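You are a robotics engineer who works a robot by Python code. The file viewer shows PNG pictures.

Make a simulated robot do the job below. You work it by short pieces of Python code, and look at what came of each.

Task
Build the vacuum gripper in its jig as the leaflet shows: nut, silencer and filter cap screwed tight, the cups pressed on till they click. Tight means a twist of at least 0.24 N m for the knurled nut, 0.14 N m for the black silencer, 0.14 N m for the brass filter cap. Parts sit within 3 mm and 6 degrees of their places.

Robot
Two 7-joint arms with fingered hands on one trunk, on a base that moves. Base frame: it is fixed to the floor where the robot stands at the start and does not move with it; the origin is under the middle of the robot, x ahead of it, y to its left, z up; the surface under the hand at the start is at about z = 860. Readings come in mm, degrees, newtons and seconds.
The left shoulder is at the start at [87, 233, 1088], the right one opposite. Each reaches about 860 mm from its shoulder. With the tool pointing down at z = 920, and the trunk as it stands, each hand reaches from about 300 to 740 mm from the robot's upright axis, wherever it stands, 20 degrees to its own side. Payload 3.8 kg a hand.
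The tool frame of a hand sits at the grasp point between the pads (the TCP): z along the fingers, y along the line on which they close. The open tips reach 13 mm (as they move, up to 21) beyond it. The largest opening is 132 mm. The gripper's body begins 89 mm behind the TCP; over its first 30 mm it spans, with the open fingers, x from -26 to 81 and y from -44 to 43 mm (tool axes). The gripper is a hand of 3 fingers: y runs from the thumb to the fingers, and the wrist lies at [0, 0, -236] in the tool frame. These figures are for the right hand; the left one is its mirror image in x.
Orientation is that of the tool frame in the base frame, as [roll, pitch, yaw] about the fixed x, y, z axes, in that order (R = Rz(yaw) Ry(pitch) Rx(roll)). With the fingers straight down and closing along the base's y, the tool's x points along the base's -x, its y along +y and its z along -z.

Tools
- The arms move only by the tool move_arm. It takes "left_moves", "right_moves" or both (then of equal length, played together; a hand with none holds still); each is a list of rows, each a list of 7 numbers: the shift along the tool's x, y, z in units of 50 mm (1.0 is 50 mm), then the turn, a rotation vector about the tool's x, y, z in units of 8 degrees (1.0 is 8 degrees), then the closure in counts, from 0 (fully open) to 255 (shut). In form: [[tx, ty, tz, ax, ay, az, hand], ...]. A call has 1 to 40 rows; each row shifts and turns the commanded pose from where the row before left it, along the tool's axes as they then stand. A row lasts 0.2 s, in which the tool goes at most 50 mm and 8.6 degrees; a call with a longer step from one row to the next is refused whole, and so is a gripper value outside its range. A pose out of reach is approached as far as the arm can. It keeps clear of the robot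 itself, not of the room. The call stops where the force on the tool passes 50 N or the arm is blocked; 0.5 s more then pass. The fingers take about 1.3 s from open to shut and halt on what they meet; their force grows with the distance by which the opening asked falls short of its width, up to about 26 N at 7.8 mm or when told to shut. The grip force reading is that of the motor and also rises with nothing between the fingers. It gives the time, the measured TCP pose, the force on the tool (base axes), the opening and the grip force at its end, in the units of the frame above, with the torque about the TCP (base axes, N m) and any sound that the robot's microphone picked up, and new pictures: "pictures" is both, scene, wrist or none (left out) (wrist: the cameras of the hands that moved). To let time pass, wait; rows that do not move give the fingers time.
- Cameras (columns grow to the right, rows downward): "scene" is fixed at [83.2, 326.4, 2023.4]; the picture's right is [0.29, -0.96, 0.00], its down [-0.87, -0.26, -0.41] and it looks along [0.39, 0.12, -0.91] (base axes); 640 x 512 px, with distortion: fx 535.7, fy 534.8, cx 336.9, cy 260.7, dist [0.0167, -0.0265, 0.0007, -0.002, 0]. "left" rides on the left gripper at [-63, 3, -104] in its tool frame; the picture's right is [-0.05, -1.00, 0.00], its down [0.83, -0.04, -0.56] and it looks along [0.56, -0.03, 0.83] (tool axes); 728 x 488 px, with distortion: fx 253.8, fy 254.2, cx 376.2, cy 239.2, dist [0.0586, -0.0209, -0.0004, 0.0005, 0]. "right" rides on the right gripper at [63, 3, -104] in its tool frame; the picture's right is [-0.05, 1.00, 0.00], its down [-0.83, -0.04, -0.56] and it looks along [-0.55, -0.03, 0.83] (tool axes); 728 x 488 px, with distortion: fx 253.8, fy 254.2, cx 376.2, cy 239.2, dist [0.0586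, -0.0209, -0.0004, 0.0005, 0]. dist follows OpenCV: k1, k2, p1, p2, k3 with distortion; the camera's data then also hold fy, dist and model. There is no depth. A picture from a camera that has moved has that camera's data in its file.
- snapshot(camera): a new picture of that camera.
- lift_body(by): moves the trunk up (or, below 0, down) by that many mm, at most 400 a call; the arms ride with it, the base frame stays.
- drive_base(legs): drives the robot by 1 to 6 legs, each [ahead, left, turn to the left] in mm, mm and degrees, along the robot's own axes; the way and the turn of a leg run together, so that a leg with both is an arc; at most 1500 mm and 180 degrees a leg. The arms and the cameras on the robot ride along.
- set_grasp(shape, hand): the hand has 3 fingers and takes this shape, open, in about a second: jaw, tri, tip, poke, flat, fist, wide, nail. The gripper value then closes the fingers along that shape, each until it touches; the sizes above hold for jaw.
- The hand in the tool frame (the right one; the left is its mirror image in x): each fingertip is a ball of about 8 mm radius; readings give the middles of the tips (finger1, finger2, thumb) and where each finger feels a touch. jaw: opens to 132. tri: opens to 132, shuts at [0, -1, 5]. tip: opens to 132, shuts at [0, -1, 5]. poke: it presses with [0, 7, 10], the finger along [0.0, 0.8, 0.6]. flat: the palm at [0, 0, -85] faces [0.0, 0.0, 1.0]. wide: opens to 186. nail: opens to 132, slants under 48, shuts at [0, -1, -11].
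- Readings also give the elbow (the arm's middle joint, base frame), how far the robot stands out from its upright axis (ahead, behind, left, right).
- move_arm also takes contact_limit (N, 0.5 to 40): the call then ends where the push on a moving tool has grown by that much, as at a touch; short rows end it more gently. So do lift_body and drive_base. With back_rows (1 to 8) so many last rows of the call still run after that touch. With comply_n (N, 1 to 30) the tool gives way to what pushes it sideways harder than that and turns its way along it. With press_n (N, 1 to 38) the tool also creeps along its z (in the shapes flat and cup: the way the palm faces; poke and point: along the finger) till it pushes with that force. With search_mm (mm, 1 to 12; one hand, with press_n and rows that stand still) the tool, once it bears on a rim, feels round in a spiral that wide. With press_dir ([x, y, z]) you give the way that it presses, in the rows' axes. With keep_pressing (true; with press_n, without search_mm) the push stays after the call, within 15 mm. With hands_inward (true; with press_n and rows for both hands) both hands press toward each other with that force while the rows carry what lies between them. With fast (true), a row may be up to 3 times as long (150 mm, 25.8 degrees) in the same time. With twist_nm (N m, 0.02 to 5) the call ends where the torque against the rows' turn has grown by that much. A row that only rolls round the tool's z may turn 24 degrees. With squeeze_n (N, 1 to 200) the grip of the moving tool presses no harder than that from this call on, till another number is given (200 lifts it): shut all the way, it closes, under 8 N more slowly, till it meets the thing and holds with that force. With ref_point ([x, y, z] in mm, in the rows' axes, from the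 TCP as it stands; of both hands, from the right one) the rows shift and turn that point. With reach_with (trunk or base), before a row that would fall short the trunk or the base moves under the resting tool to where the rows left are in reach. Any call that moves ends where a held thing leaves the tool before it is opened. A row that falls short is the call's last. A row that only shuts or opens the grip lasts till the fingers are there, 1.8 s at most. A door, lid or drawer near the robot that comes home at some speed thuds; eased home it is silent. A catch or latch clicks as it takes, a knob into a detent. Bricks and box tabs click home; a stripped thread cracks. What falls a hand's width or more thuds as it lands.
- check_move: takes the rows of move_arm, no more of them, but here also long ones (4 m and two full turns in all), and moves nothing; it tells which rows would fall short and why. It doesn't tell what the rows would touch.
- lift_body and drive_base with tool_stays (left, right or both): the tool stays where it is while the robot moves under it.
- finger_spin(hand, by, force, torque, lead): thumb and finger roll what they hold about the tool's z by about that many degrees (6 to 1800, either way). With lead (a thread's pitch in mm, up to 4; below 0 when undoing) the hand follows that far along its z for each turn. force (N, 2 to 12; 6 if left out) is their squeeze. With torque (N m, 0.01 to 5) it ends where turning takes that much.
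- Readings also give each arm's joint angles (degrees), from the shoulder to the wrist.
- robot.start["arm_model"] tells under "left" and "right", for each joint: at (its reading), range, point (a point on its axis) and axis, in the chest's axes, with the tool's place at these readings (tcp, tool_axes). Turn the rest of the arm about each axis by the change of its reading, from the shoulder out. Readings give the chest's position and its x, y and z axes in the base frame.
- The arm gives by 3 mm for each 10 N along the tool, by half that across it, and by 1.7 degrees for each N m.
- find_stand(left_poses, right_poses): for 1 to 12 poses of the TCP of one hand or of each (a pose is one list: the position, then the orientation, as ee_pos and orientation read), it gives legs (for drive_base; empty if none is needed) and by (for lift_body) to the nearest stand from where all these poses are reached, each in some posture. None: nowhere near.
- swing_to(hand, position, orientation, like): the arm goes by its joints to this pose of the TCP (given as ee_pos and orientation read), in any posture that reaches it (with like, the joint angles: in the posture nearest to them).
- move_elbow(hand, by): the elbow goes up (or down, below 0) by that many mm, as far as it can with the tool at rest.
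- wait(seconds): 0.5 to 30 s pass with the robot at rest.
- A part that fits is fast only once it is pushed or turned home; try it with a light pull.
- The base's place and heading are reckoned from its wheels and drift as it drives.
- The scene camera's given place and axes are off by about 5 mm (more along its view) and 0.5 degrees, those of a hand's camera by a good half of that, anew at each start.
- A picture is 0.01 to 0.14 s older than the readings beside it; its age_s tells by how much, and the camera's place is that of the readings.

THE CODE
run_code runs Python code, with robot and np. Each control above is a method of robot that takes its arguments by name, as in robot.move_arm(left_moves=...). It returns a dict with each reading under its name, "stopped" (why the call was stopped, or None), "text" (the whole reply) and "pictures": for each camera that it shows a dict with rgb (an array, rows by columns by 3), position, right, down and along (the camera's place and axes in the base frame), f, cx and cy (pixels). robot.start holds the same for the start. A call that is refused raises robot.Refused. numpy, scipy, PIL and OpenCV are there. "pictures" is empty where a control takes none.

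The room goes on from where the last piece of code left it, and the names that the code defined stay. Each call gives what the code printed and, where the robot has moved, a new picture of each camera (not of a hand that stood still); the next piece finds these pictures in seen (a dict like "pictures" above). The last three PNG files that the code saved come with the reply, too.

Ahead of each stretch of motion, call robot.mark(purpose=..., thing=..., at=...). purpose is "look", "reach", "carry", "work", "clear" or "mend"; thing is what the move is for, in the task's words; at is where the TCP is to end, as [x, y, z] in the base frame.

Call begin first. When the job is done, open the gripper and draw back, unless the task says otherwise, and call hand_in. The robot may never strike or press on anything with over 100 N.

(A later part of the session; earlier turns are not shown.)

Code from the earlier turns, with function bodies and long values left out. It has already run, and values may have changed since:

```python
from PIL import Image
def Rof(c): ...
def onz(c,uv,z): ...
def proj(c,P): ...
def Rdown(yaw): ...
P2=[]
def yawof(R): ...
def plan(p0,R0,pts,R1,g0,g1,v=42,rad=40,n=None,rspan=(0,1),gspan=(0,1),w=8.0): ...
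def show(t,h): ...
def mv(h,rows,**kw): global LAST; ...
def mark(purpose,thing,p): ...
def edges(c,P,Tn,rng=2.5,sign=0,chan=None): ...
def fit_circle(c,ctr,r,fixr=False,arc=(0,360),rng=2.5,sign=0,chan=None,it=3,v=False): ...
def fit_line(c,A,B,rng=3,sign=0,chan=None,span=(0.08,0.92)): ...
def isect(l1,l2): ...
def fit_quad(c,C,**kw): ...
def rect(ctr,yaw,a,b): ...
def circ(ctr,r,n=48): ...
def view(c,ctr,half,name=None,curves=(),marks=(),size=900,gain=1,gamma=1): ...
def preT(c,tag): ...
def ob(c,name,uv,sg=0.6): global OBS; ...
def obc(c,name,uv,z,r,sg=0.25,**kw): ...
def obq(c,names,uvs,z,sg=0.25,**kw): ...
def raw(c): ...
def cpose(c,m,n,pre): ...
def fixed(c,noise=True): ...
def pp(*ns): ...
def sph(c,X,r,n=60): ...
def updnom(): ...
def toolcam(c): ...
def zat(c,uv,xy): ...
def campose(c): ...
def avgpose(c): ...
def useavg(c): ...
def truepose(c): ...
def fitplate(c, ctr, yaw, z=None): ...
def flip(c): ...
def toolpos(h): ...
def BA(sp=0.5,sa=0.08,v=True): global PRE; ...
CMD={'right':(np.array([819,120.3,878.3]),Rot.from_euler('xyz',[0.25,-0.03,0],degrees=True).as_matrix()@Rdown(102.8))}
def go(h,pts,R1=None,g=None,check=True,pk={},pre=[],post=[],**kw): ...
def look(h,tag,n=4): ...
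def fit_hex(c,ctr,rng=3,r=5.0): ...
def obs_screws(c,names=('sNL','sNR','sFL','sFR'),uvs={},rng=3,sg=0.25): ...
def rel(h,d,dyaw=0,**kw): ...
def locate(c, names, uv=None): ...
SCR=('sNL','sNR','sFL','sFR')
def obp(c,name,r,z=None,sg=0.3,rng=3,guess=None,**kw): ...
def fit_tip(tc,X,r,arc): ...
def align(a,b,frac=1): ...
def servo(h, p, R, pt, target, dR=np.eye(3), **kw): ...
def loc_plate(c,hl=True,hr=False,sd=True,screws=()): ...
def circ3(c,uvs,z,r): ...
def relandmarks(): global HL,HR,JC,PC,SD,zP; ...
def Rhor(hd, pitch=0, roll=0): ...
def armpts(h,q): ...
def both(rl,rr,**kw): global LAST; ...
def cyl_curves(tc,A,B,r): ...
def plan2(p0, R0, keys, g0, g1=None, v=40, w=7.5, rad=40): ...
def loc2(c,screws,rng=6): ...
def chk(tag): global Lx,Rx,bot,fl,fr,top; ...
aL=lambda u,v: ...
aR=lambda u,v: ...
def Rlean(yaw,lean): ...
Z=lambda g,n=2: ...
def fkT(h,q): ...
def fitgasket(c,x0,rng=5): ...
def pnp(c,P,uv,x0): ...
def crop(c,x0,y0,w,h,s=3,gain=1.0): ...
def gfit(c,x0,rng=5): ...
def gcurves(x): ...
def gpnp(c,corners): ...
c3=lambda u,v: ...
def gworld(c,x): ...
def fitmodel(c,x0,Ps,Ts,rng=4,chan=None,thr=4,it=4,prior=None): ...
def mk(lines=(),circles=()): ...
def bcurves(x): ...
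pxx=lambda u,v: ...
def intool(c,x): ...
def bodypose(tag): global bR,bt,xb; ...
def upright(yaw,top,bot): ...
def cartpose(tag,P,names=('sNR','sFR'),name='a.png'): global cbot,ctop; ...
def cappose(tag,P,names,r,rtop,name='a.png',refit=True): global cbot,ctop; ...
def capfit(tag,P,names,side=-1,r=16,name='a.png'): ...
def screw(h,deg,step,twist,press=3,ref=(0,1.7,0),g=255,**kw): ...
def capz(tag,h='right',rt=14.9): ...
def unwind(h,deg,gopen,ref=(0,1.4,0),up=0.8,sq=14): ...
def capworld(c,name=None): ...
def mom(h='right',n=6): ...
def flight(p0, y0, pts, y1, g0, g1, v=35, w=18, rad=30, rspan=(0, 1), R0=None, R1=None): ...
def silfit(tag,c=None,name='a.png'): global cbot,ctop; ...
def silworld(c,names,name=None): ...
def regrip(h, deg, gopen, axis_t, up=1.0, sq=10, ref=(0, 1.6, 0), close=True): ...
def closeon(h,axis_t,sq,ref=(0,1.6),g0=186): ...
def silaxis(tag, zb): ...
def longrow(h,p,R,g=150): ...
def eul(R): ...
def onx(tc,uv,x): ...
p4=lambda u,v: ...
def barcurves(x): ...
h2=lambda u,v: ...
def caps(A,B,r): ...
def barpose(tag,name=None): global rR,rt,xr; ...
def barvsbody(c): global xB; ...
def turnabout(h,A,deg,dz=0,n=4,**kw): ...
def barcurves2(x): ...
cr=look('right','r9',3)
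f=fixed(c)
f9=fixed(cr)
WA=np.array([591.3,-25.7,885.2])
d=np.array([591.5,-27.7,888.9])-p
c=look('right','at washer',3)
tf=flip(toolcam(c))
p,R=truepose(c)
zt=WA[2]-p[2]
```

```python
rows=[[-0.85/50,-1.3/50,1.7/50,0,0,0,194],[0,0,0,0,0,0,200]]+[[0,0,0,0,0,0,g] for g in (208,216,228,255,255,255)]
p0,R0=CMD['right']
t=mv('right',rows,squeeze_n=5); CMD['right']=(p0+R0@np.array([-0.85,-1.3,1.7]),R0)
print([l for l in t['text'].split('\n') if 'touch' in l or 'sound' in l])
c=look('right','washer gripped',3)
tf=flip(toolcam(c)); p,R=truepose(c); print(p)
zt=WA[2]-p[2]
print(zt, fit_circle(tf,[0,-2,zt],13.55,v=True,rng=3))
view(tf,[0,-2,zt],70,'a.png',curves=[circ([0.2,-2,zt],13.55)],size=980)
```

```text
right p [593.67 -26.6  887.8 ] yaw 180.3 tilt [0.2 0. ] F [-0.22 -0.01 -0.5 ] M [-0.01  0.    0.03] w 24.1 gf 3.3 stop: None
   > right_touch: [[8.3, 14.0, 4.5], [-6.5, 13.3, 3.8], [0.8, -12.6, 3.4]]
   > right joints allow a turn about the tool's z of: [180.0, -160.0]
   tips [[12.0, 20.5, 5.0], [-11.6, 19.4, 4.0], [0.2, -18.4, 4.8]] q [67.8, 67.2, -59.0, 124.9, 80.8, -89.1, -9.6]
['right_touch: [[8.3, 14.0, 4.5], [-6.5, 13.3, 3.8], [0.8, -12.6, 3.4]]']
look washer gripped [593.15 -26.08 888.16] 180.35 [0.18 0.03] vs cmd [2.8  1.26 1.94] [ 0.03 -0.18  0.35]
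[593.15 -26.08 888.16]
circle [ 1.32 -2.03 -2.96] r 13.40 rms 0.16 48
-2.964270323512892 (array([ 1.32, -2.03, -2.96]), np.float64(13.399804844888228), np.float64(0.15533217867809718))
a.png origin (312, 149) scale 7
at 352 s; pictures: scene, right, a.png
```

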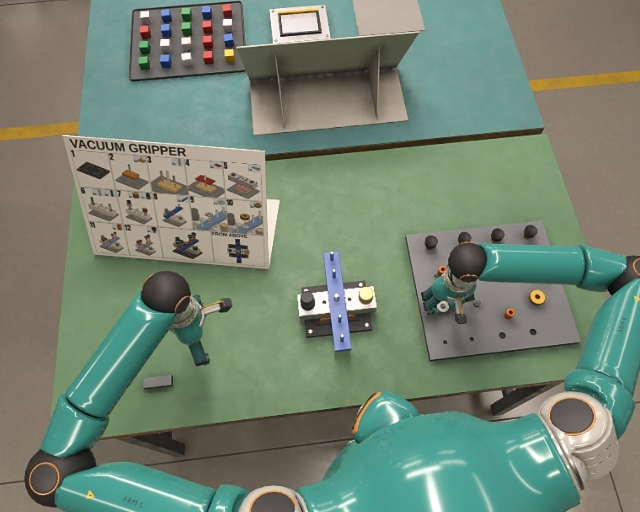

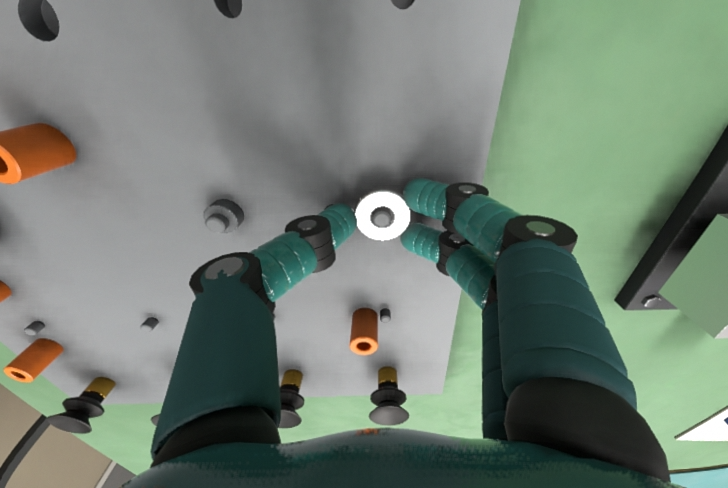

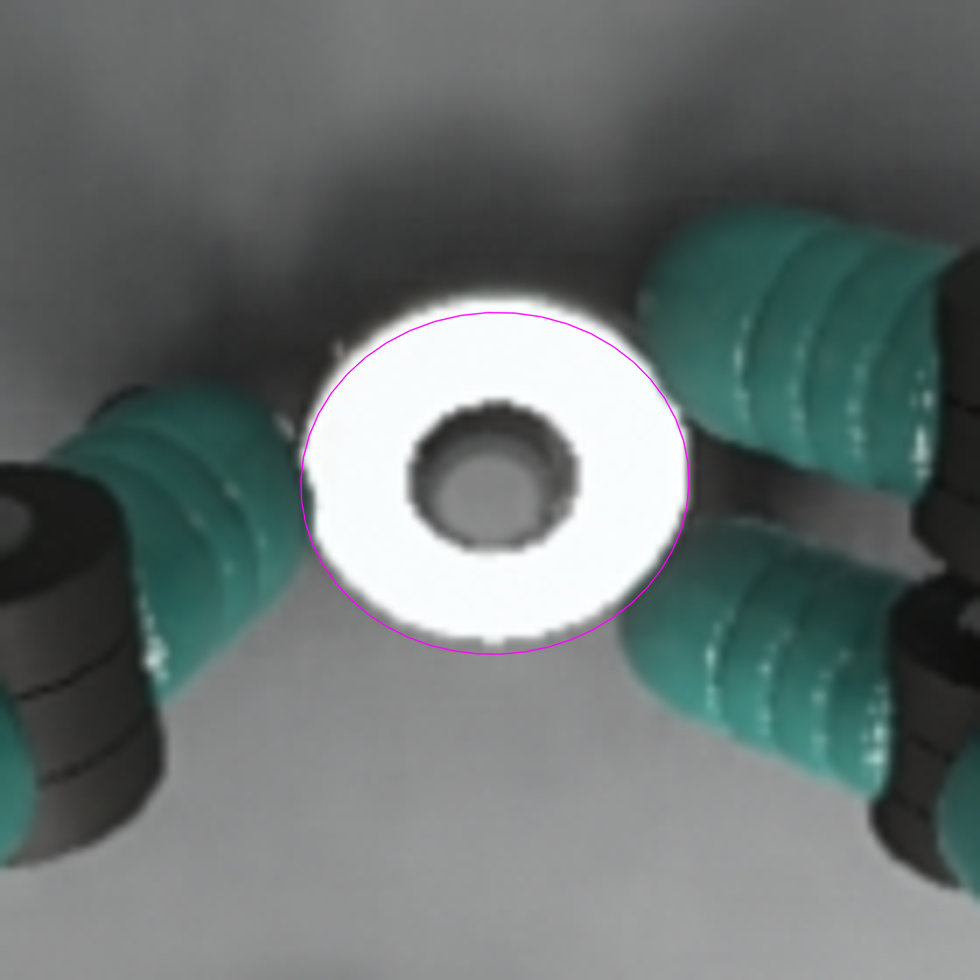

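```python
ST=np.array([619.7,212.9,950.9])
mark('carry','washer',[619.7,211,942])
p0,R0=CMD['right']
pre=[[0,0,-x/50,0,0,0,255] for x in (2,4,8)]
pm=p0+np.array([0,0,14.])
rows=pre+plan(pm,R0,[pm+[0,0,55],(612,120,985),(620.3,210.5,982),(620.3,210.5,966)],Rdown(180),255,255,v=38,rad=35)
print(robot.check_move(right_moves=rows)['text'][:80],len(rows))
t=mv('right',rows); CMD['right']=(np.array([620.3,210.5,966.]),Rdown(180))
c=look('right','washer over stud',3)
tf=flip(toolcam(c))
print(fit_circle(tf,[1,-2,-3],13.45,v=True,rng=3))
Image.fromarray(c['rgb']).resize((1456,976),Image.BICUBIC).save('b.png')
view(tf,[0,-2,-3],70,'a.png',size=980)
```

```text
every row is in reach
right fingertips at the last pose, as now bent (base frame 13
right p [622.59 210.7  968.8 ] yaw 180.3 tilt [ 0.1 -0.1] F [-0.51 -0.65  0.5 ] M [ 0.03 -0.03  0.  ] w 22.8 gf 3.6 stop: None
   > right_touch: [[7.9, 13.6, 4.5], [-8.4, 14.5, 4.7], [0.4, -12.2, 3.8]]
   > right joints allow a turn about the tool's z of: [170.0, -170.0]
   tips [[12.0, 20.5, 5.0], [-12.1, 18.4, 4.6], [0.2, -18.4, 4.8]] q [93.2, 28.7, -63.1, 90.9, 85.3, -98.6, -0.7]
look washer over stud [622.09 210.86 968.61] 180.31 [0.08 0.01] vs cmd [1.79 0.36 2.61] [ 0.01 -0.08  0.31]
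circle [ 1.25 -2.16 -3.  ] r 13.28 rms 0.22 47
(array([ 1.25, -2.16, -3.  ]), np.float64(13.27974240082892), np.float64(0.22055498856653855))
a.png origin (312, 149) scale 7
at 355 s; pictures: scene, right, b.png, a.png
```

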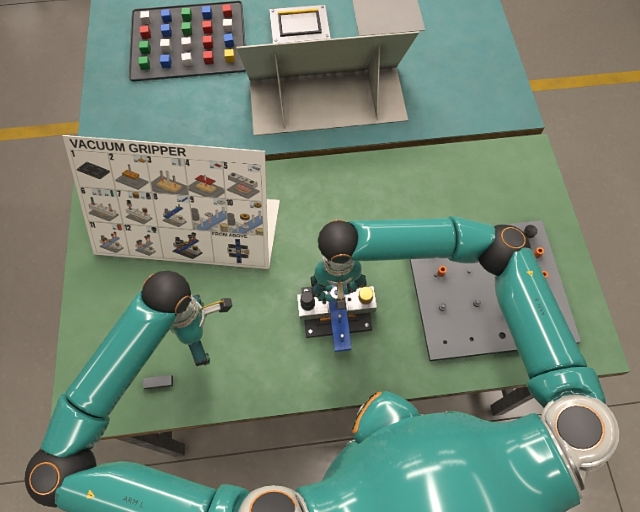

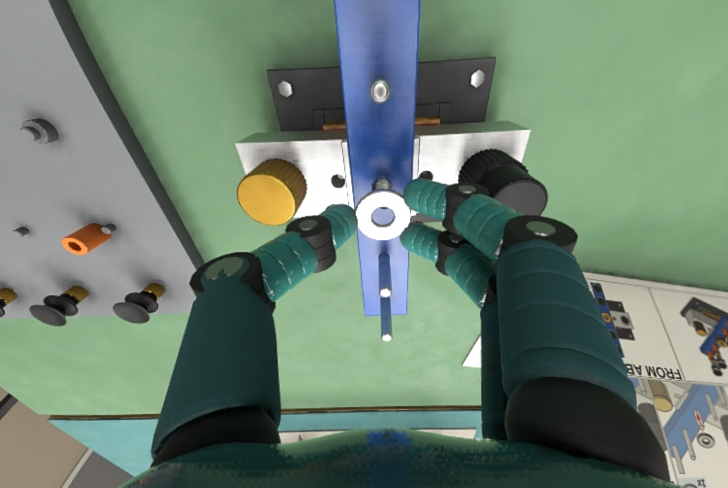

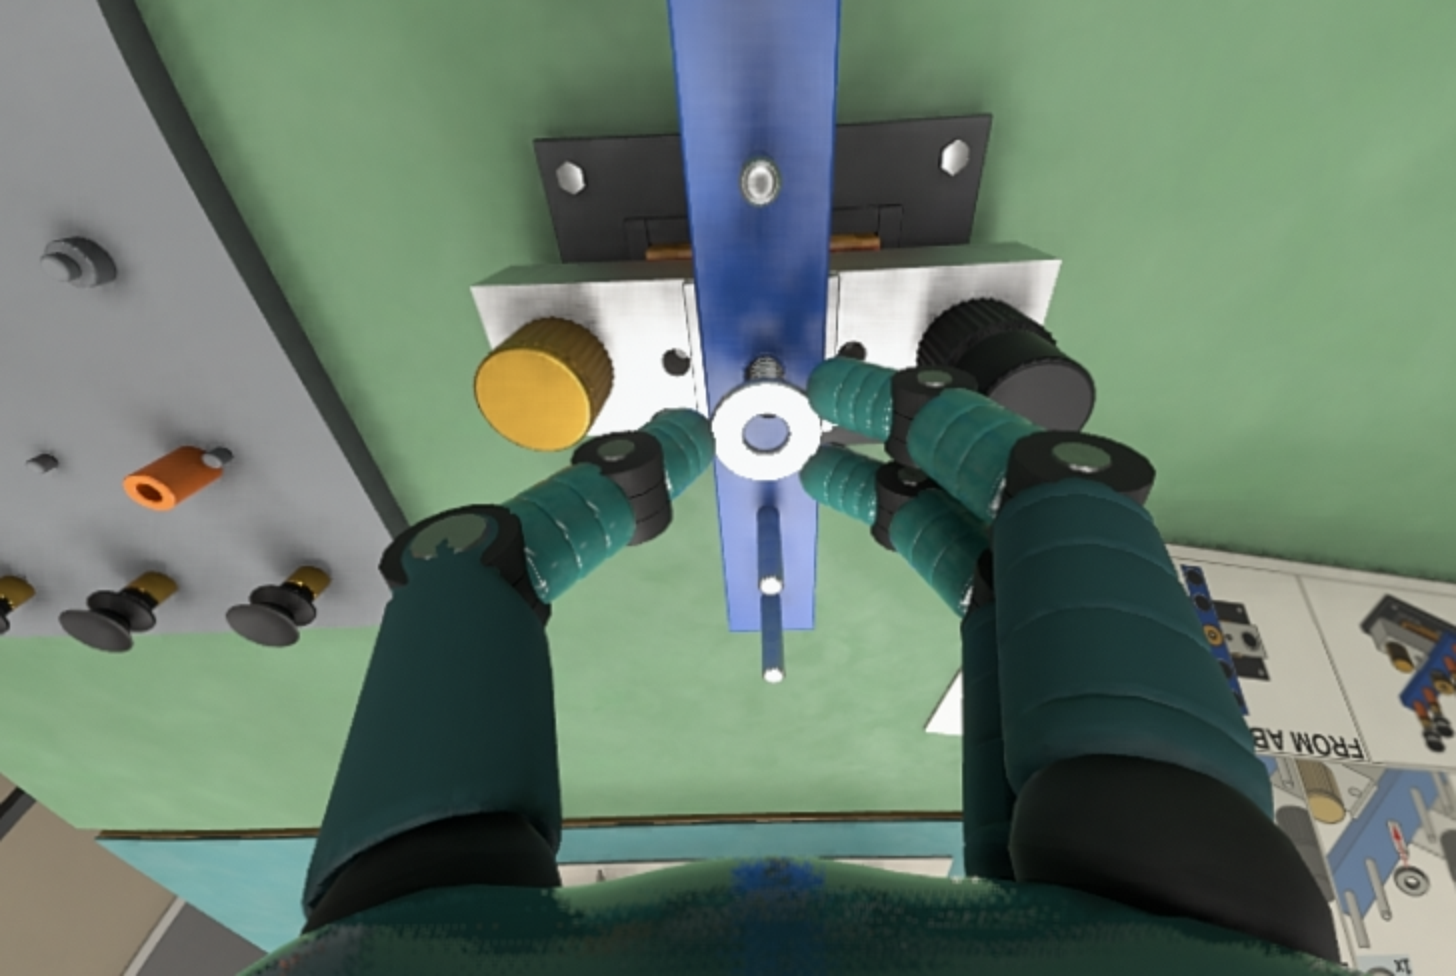

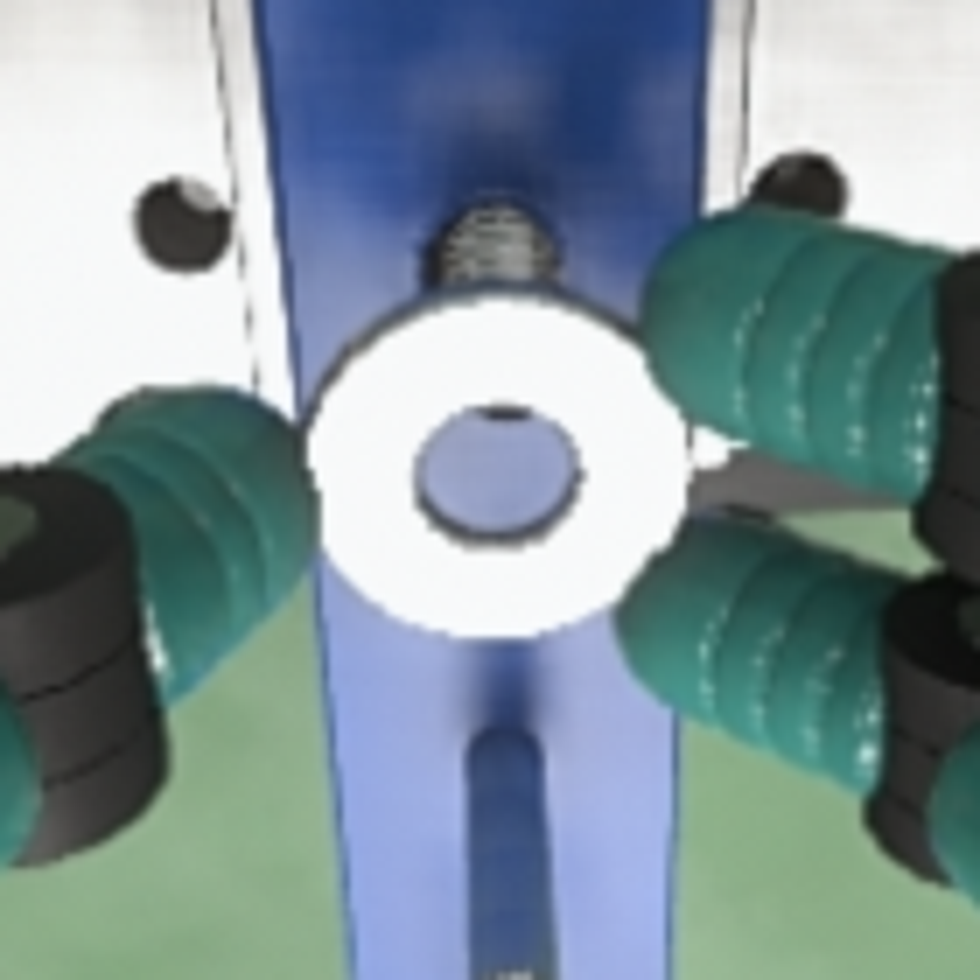

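```python
for cc in (cr,c):
    obs_screws(cc,('sNL','sNR')); locate(cc,SCR); print(truepose(cc)[0])
f9=fixed(cr)
print('stud top',fit_circle(f9,ST,4.7,v=True,rng=2))
for k,dd in enumerate((-53,53,96)):
    print(dd,fit_circle(f9,[620.8+dd,212.7,963],3.6,rng=2))
f=fixed(c)
for k,dd in enumerate((-53,53,96)):
    print(dd,fit_circle(f,[620.8+dd,212.7,963],3.6,rng=2))
hole=fit_circle(tf,[1.2,-2.1,-3],5.6,v=True,rng=2)
view(f9,ST,40,'a.png',curves=[circ(ST,5),circ([619.7,212.9,929.2],5)],size=800)
view(f,[619.7,212.9,940],40,'b.png',curves=[circ(ST,5),circ([619.7,212.9,929.2],5)],size=800)
```

```text
r9 sNL [ 0.1  -0.27  0.  ] r 4.78 rms 0.14
r9 sNR [-0.07 -0.32  0.  ] r 4.78 rms 0.09
n [-0.01  0.23 -0.05  0.02  0.    0.03] res [-0.01 -0.33  0.12  0.31]
[621.59 210.88 986.69]
washer over stud sNL [0.16 1.   0.  ] r 4.85 rms 0.11
washer over stud sNR [-0.24  0.46  0.  ] r 4.79 rms 0.07
n [ 0.07 -0.53 -0.6  -0.04 -0.    0.08] res [-0.6  -0.83  0.34  0.72]
[622.16 210.33 968.02]
circle [619.66 213.78 950.9 ] r 4.13 rms 0.07 48
stud top (array([619.66, 213.78, 950.9 ]), np.float64(4.1292059467988524), np.float64(0.06973678796675746))
-53 (array([568.69, 212.76, 963.  ]), np.float64(3.4162276000059606), np.float64(0.07063976263478836))
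53 (array([673.81, 212.72, 963.  ]), np.float64(3.245462631124289), np.float64(0.16474549164504698))
96 (array([717.2 , 212.71, 963.  ]), np.float64(3.304136857397575), np.float64(0.3051954829043424))
-53 (array([568.65, 212.84, 963.  ]), np.float64(3.415291472353014), np.float64(0.09244996439962748))
53 (array([674.31, 212.54, 963.  ]), np.float64(3.28643684948132), np.float64(0.19334679881197303))
96 (array([717.88, 212.48, 963.  ]), np.float64(3.308980394264976), np.float64(0.2359763406913399))
circle [ 1.36 -2.2  -3.  ] r 5.82 rms 0.15 48
a.png origin (340, 149) scale 10
b.png origin (342, 154) scale 10
at 355 s; pictures: a.png, b.png
```

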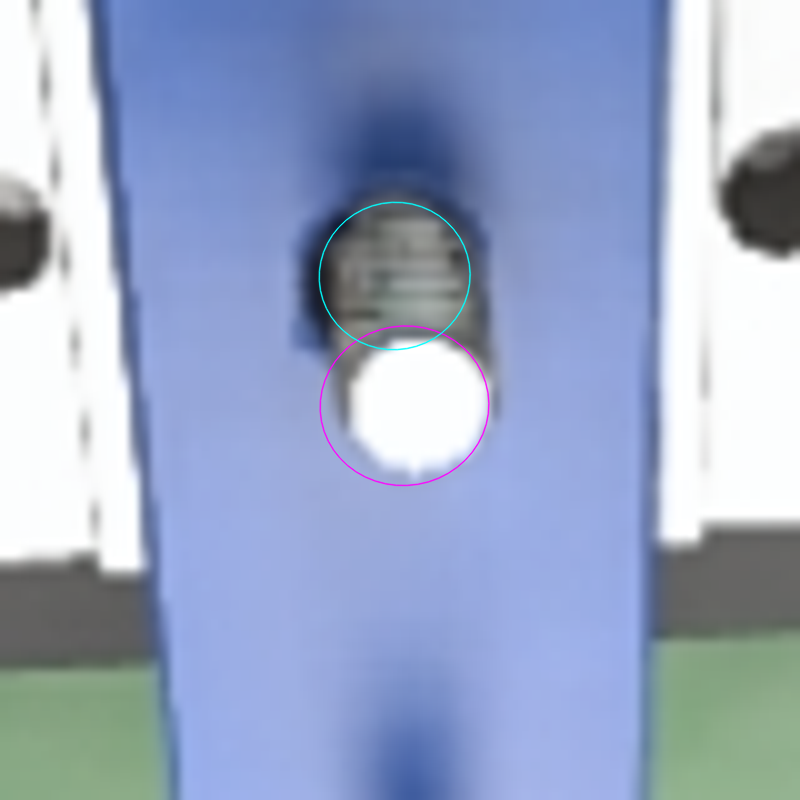

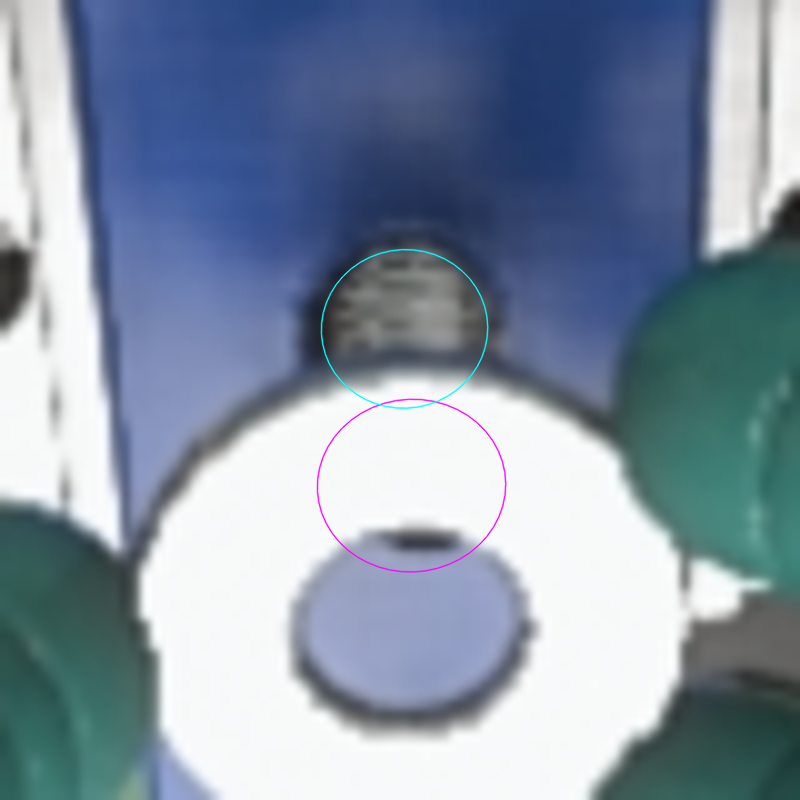

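```python
ST=np.array([619.7,213.7,950.9])
t=rel('right',[-0.8,0.9,-9.5],pk=dict(v=4),contact_limit=2)
c=look('right','washer at stud',3); obs_screws(c,('sNL','sNR')); locate(c,SCR); p,R=truepose(c); print(p)
tf=flip(toolcam(c)); o=fit_circle(tf,[1.2,-2.1,-3],13.35,v=True,rng=2)
w=p+R@(o[0]*[1,-1,-1]); print('washer',w,'err',ST-w)
view(fixed(c),ST,45,'a.png',curves=[circ(ST,4.1)],size=900)
```

```text
right p [620.68 212.33 957.5 ] yaw 180.3 tilt [ 0.2 -0.1] F [-0.65  0.51  0.1 ] M [-0.03 -0.01 -0.04] w 23.4 gf 2.9 stop: None
   > right_touch: [[7.9, 14.3, 5.1], [-7.1, 14.4, 4.3], [1.3, -11.7, 4.5]]
   > right joints allow a turn about the tool's z of: [170.0, -170.0]
   tips [[12.0, 20.5, 5.0], [-12.1, 18.4, 4.6], [0.2, -18.4, 4.8]] q [92.3, 28.2, -63.8, 91.1, 84.4, -97.9, -0.3]
look washer at stud [620.27 212.82 957.87] 180.30 [ 0.14 -0.02] vs cmd [0.77 1.42 1.37] [-0.02 -0.14  0.3 ]
washer at stud sNL [0.56 0.87 0.  ] r 4.82 rms 0.11
washer at stud sNR [0.14 0.8  0.  ] r 4.77 rms 0.05
n [-0.28 -0.63 -0.08 -0.05  0.02  0.08] res [-0.24 -0.89 -0.07  0.8 ]
[619.96 212.19 957.77]
circle [ 1.29 -2.14 -3.  ] r 13.23 rms 0.19 47
washer [618.66 214.32 954.77] err [ 1.04 -0.62 -3.87]
a.png origin (336, 170) scale 10
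at 356 s; pictures: scene, right, a.png
```

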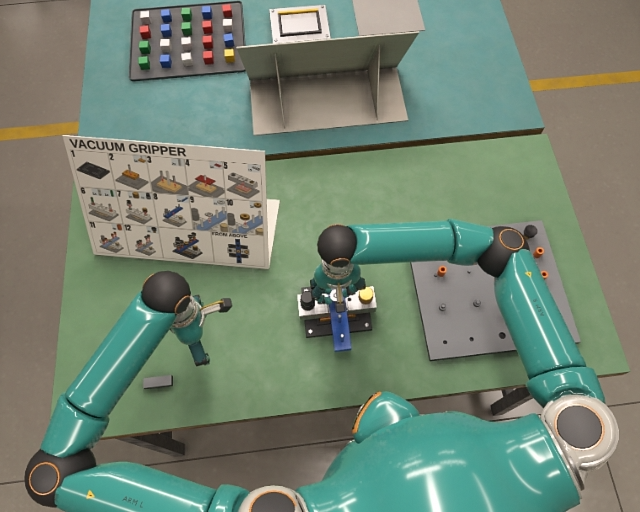

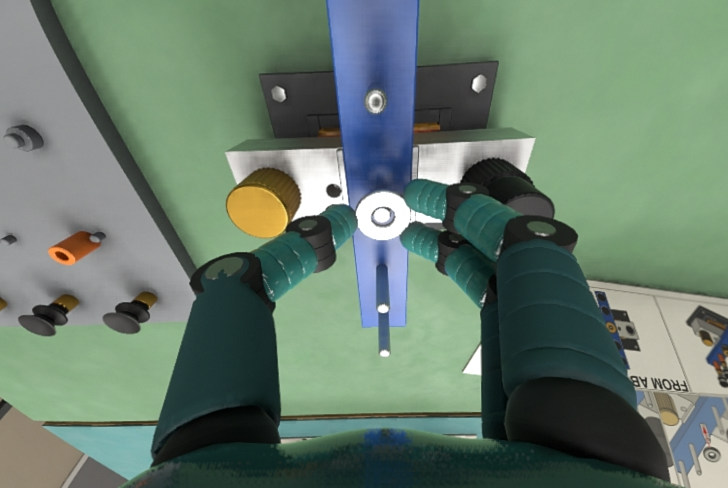

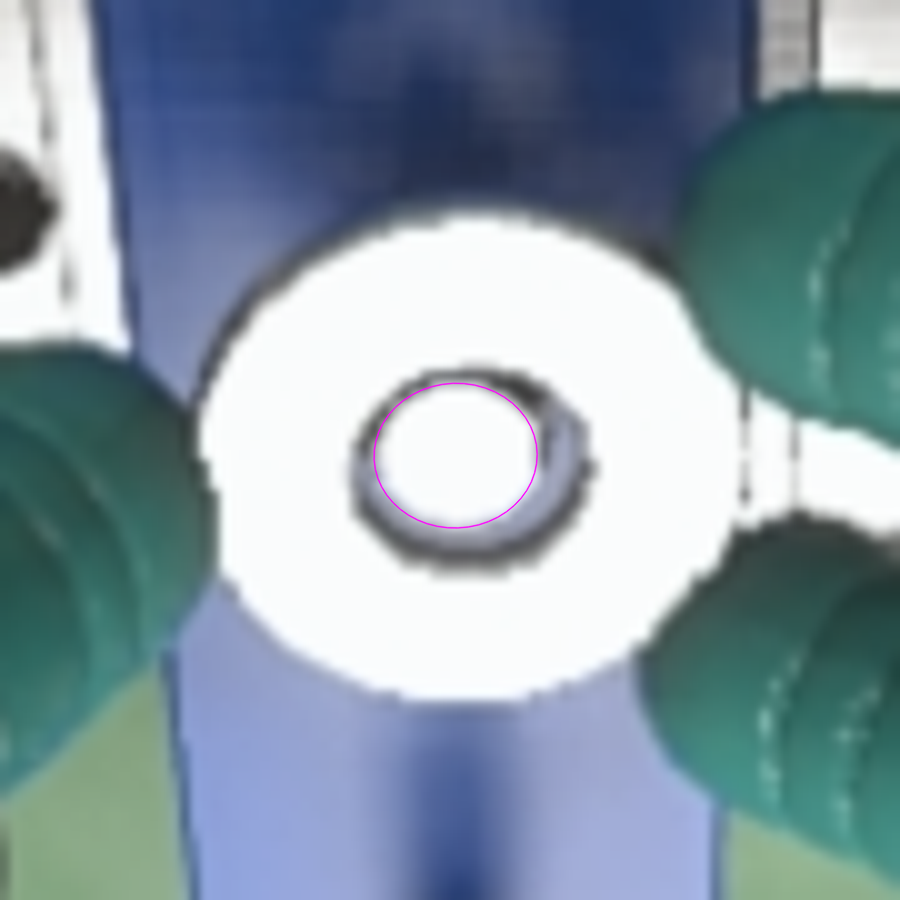

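```python
p0,R0=CMD['right']
t=go('right',[p0+[0.45,-0.3,-1.0],p0+[0.45,-0.3,-13.0]],pk=dict(v=2.2,rad=0.5),contact_limit=2)
c=look('right','washer down',3); obs_screws(c,('sNL','sNR')); locate(c,SCR); p,R=truepose(c); print(p)
tf=flip(toolcam(c)); o=fit_circle(tf,[1.2,-2.1,-3],13.35,v=True,rng=2)
w=p+R@(o[0]*[1,-1,-1]); print('washer',w,'err',ST-w)
view(fixed(c),ST,60,'a.png',curves=[circ(ST,4.1)],size=960)
```

```text
right p [619.22 211.01 946.3 ] yaw 180.3 tilt [0.2 0. ] F [1.58 0.83 1.1 ] M [-0.01 -0.05 -0.04] w 23.5 gf 3.4 stop: None
   > right_touch: [[8.2, 14.4, 4.4], [-6.9, 14.2, 4.6], [1.7, -12.4, 4.4]]
   > right joints allow a turn about the tool's z of: [170.0, -170.0]
   tips [[12.0, 20.5, 5.0], [-12.1, 18.4, 4.6], [0.2, -18.4, 4.8]] q [91.1, 28.1, -64.4, 91.4, 83.2, -96.9, -0.3]
look washer down [619.88 211.54 945.58] 180.33 [0.15 0.02] vs cmd [-0.07  0.44  2.08] [ 0.02 -0.15  0.33]
washer down sNL [0.19 0.56 0.  ] r 4.83 rms 0.09
washer down sNR [-0.13  0.41  0.  ] r 4.79 rms 0.07
n [-0.02 -0.37 -0.16 -0.03  0.    0.07] res [-0.21 -0.65  0.04  0.63]
[619.86 211.19 945.43]
circle [ 1.12 -2.26 -3.  ] r 13.35 rms 0.22 47
washer [618.73 213.44 942.42] err [0.97 0.26 8.48]
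a.png origin (324, 168) scale 8
at 358 s; pictures: scene, right, a.png
```

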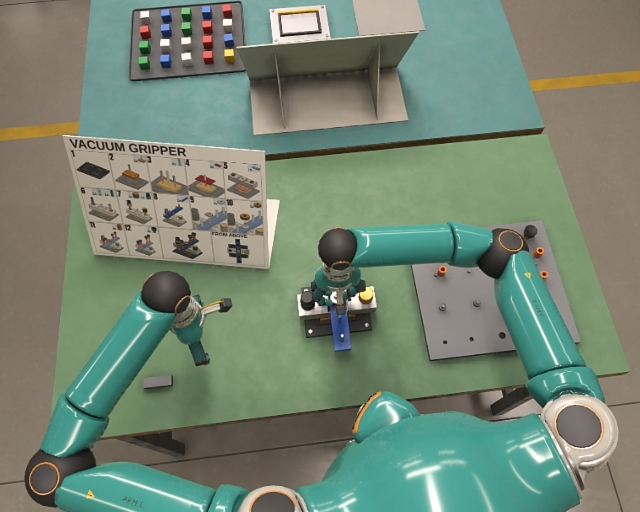

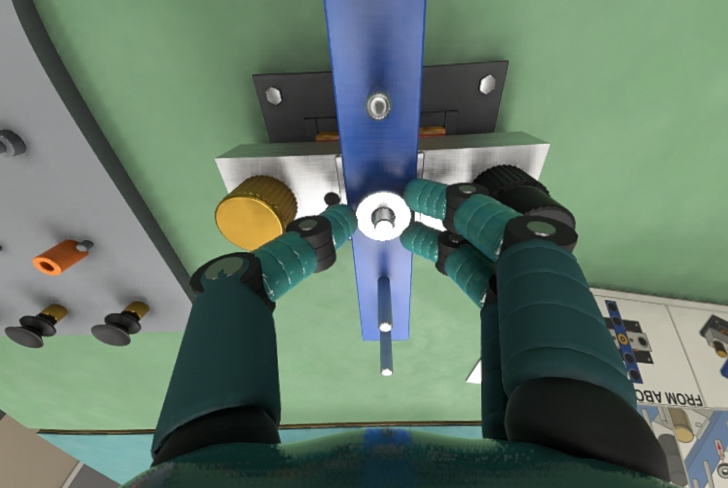

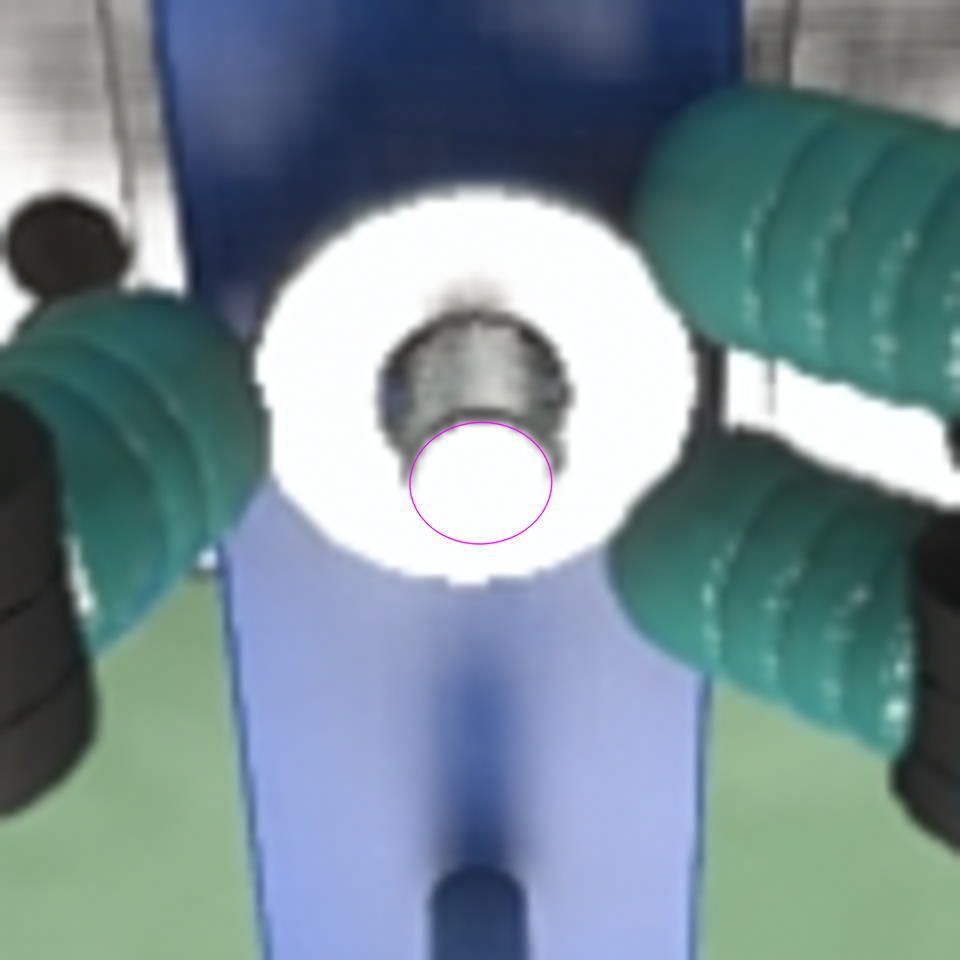

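```python
mark('clear','washer',[620,211,985])
p0,R0=CMD['right']
rows=[[-0.4/50,0,1.0/50,0,0,0,215],[0,0,0,0,0,0,200],[0,0,0,0,0,0,192],[0,0,0,0,0,0,190]]+[[0,0,-x/50,0,0,0,190] for x in (5,12,15,9)]
t=mv('right',rows); CMD['right']=(p0+R0@np.array([-0.4,0,-40.]),R0)
print([l for l in t['text'].split('\n') if 'sound' in l or 'heard' in l])
c=look('right','washer laid',3); obs_screws(c,('sNL','sNR')); locate(c,SCR); f=fixed(c)
print(fit_circle(f,ST,4.1,rng=2))
for z in (931,932,933): print(fit_circle(f,[619.7,213.7,z],13.4,rng=2,arc=(50,310)))
view(f,[619.7,213.7,935],50,'a.png',curves=[circ([619.7,213.7,931.5],13.4)],size=1000)
```

```text
right p [619.88 212.25 984.  ] yaw 180.3 tilt [0.1 0. ] F [-0.13 -0.05  0.6 ] M [-0.01  0.01  0.03] w 32.9 gf 0.1 stop: None
   > right joints allow a turn about the tool's z of: [170.0, -170.0]
   tips [[11.6, 24.0, 5.8], [-12.3, 23.2, 5.1], [0.1, -25.3, 3.7]] q [94.8, 28.8, -62.8, 90.6, 86.9, -99.3, -0.4]
[]
look washer laid [620.85 212.84 983.91] 180.32 [0.08 0.03] vs cmd [0.5  1.74 0.41] [ 0.03 -0.08  0.32]
washer laid sNL [0.27 0.95 0.  ] r 4.82 rms 0.12
washer laid sNR [-0.11  0.55  0.  ] r 4.78 rms 0.09
n [-0.03 -0.54 -0.45 -0.04  0.    0.07] res [-0.56 -0.79  0.28  0.67]
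(array([620.51, 213.86, 950.9 ]), np.float64(4.780114982022007), np.float64(0.3144608993644316))
(array([620.39, 214.2 , 931.  ]), np.float64(13.631536046510735), np.float64(0.11903648773550349))
(array([620.01, 214.2 , 932.  ]), np.float64(13.546746152975714), np.float64(0.12050859612661992))
(array([619.63, 214.2 , 933.  ]), np.float64(13.458308949471538), np.float64(0.12083793912404771))
a.png origin (330, 133) scale 10
at 361 s; pictures: scene, right, a.png
```

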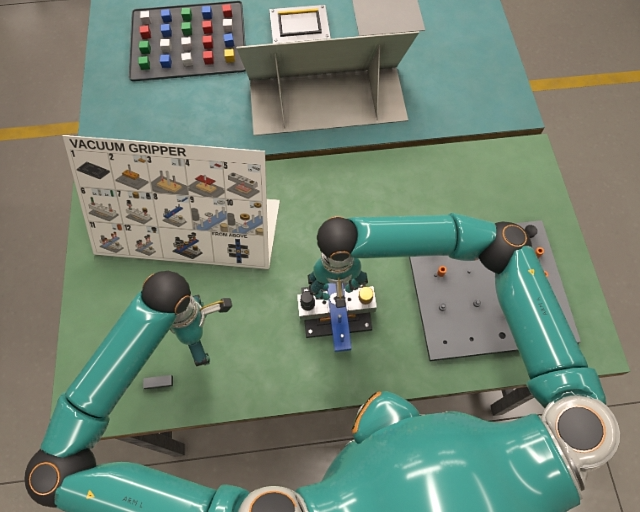

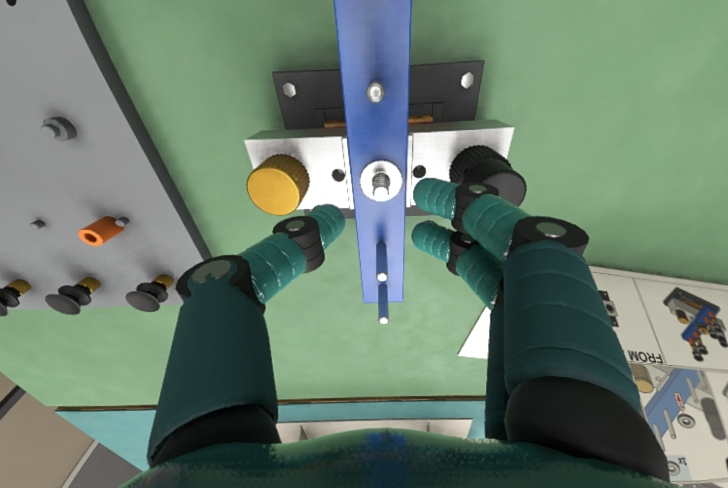

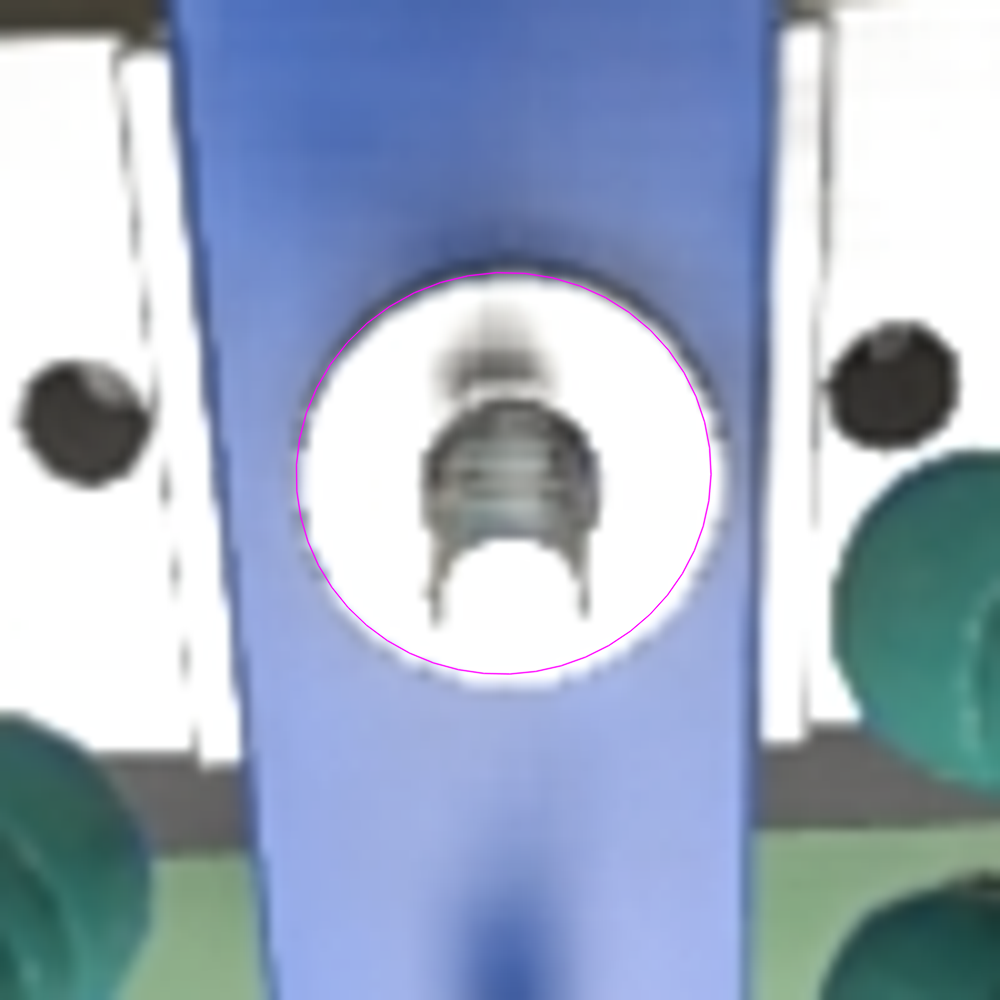

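```python
NU=np.array([587,-242.8,889.5])
tp=NU-Rdown(195)@np.array([0.2,1.7,0]); tp[2]=910
mark('reach','knurled nut',[tp[0],tp[1],891])
t=go('right',[(612,90,990),(tp[0],tp[1],965),tp],195,g=165,pk=dict(v=45,rad=55))
c=look('right','over nut',3); f=fixed(c)
print(fit_circle(f,NU,16.6,v=True,rng=3,arc=(-100,100)))
view(f,NU,70,'a.png',curves=[circ(NU,16.8),circ(NU-[0,0,10],16.8)],size=980)
```

```text
right p [ 586.9  -247.54  915.2 ] yaw 194.9 tilt [0.19 0.05] F [-0.   -0.98  0.7 ] M [0.03 0.02 0.02] w 44.5 gf 0.1 stop: None
   > right joints allow a turn about the tool's z of: [230.0, -110.0]
   tips [[12.0, 30.3, 6.2], [-12.0, 31.1, 5.1], [0.1, -32.1, 3.8]] q [48.4, 106.9, -51.8, 122.8, 96.4, -68.6, -62.4]
look over nut [ 586.84 -245.95  915.15] 194.96 [0.2  0.08] vs cmd [-0.79 -1.56  5.15] [ 0.08 -0.2  -0.04]
circle [ 587.14 -241.36  889.5 ] r 16.46 rms 0.15 48
(array([ 587.14, -241.36,  889.5 ]), np.float64(16.464747199752047), np.float64(0.15283247410394943))
a.png origin (313, 131) scale 7
at 364 s; pictures: scene, right, a.png
```

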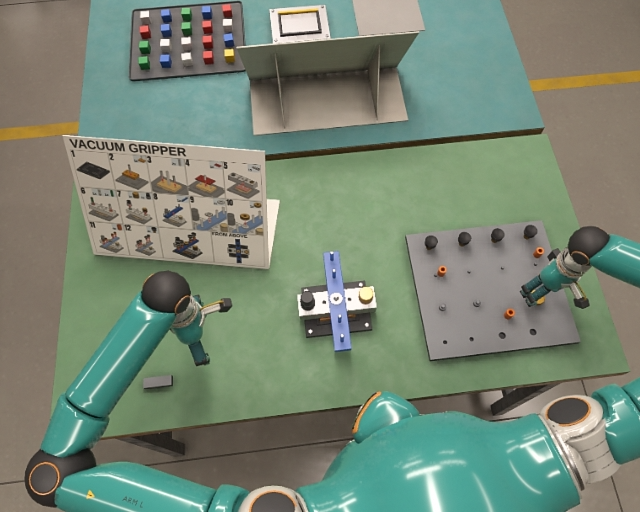

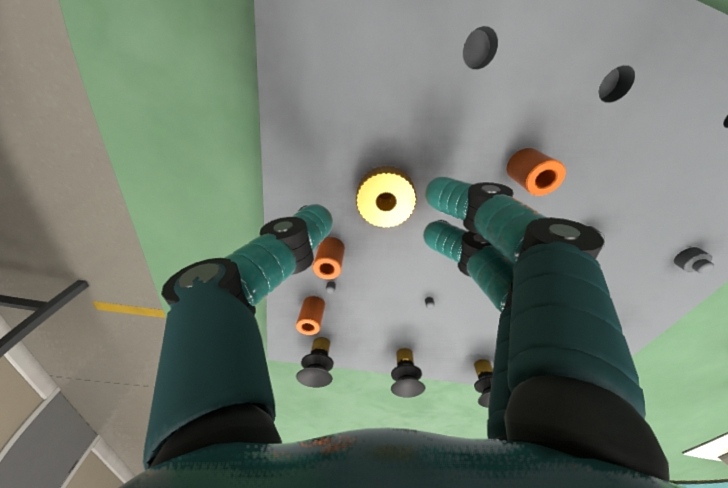

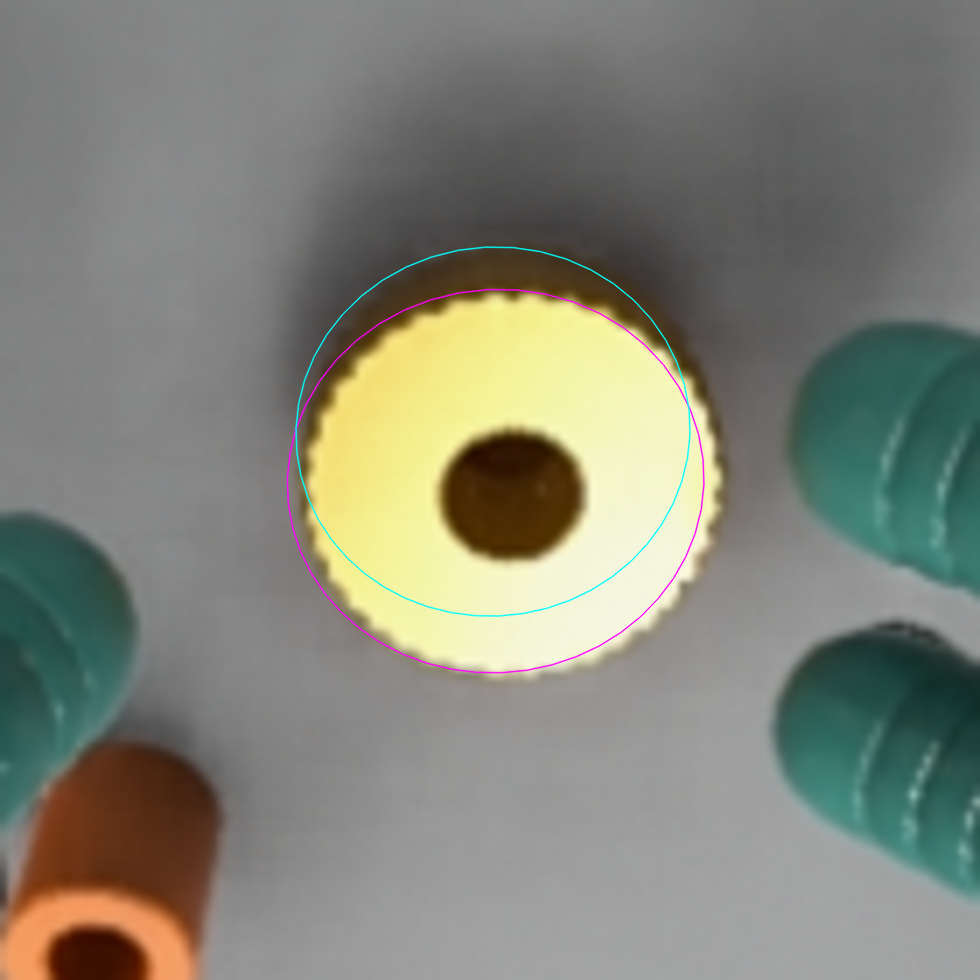

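```python
def tri_circle(views,ctr,r,zs,**kw):
    # views: fixed cams. rays through fitted centres
    A=np.zeros((3,3)); b=np.zeros(3); out=[]
    for ff in views:
        o=fit_circle(ff,ctr,r,**kw)
        if o is None: continue
        d=o[0]-ff['position']; d/=np.linalg.norm(d); M=np.eye(3)-np.outer(d,d); A+=M; b+=M@ff['position']; out.append((ff.get('tag'),np.round(o[0],2),round(o[1],2),round(o[2],2)))
    for x in out: print('  ',x)
    return np.linalg.solve(A,b)
vs=[]
for i,cc in enumerate(P2):
    if cc['cam']!='right' or i<60: continue
    ff=fixed(cc); uv=proj(ff,NU); Q=(NU-ff['position'])@Rof(ff)
    if 40<uv[0]<690 and 30<uv[1]<400 and Q[2]>0 and np.linalg.norm(Q)<260: print(i,cc['tag'],uv,np.linalg.norm(Q)); vs.append(i)
ims=[view(fixed(P2[i]),NU,45,curves=[circ([587.1,-241.4,889.5],16.5),circ([587.1,-241.4,878],16.5)],size=360) for i in vs[:9]]
while len(ims)%3: ims.append(ims[0]*0)
Image.fromarray(np.vstack([np.hstack(ims[i:i+3]) for i in range(0,len(ims),3)])).save('a.png')
```

```text
71 over white [309.52 256.68] 208.07426848208073
72 at white [302.41 287.29] 181.235969795479
73 white gripped [302.43 287.2 ] 181.1886029144171
74 white lifted [315.68 254.57] 205.0573390273935
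79 at green [187.13 252.96] 192.6123954218342
98 at silencer [240.96 366.6 ] 183.55476186375375
99 silencer gripped [247.91 360.35] 183.38880986954194
136 over nut [383.25 201.09] 145.55048682747113
at 364 s; pictures: a.png
```

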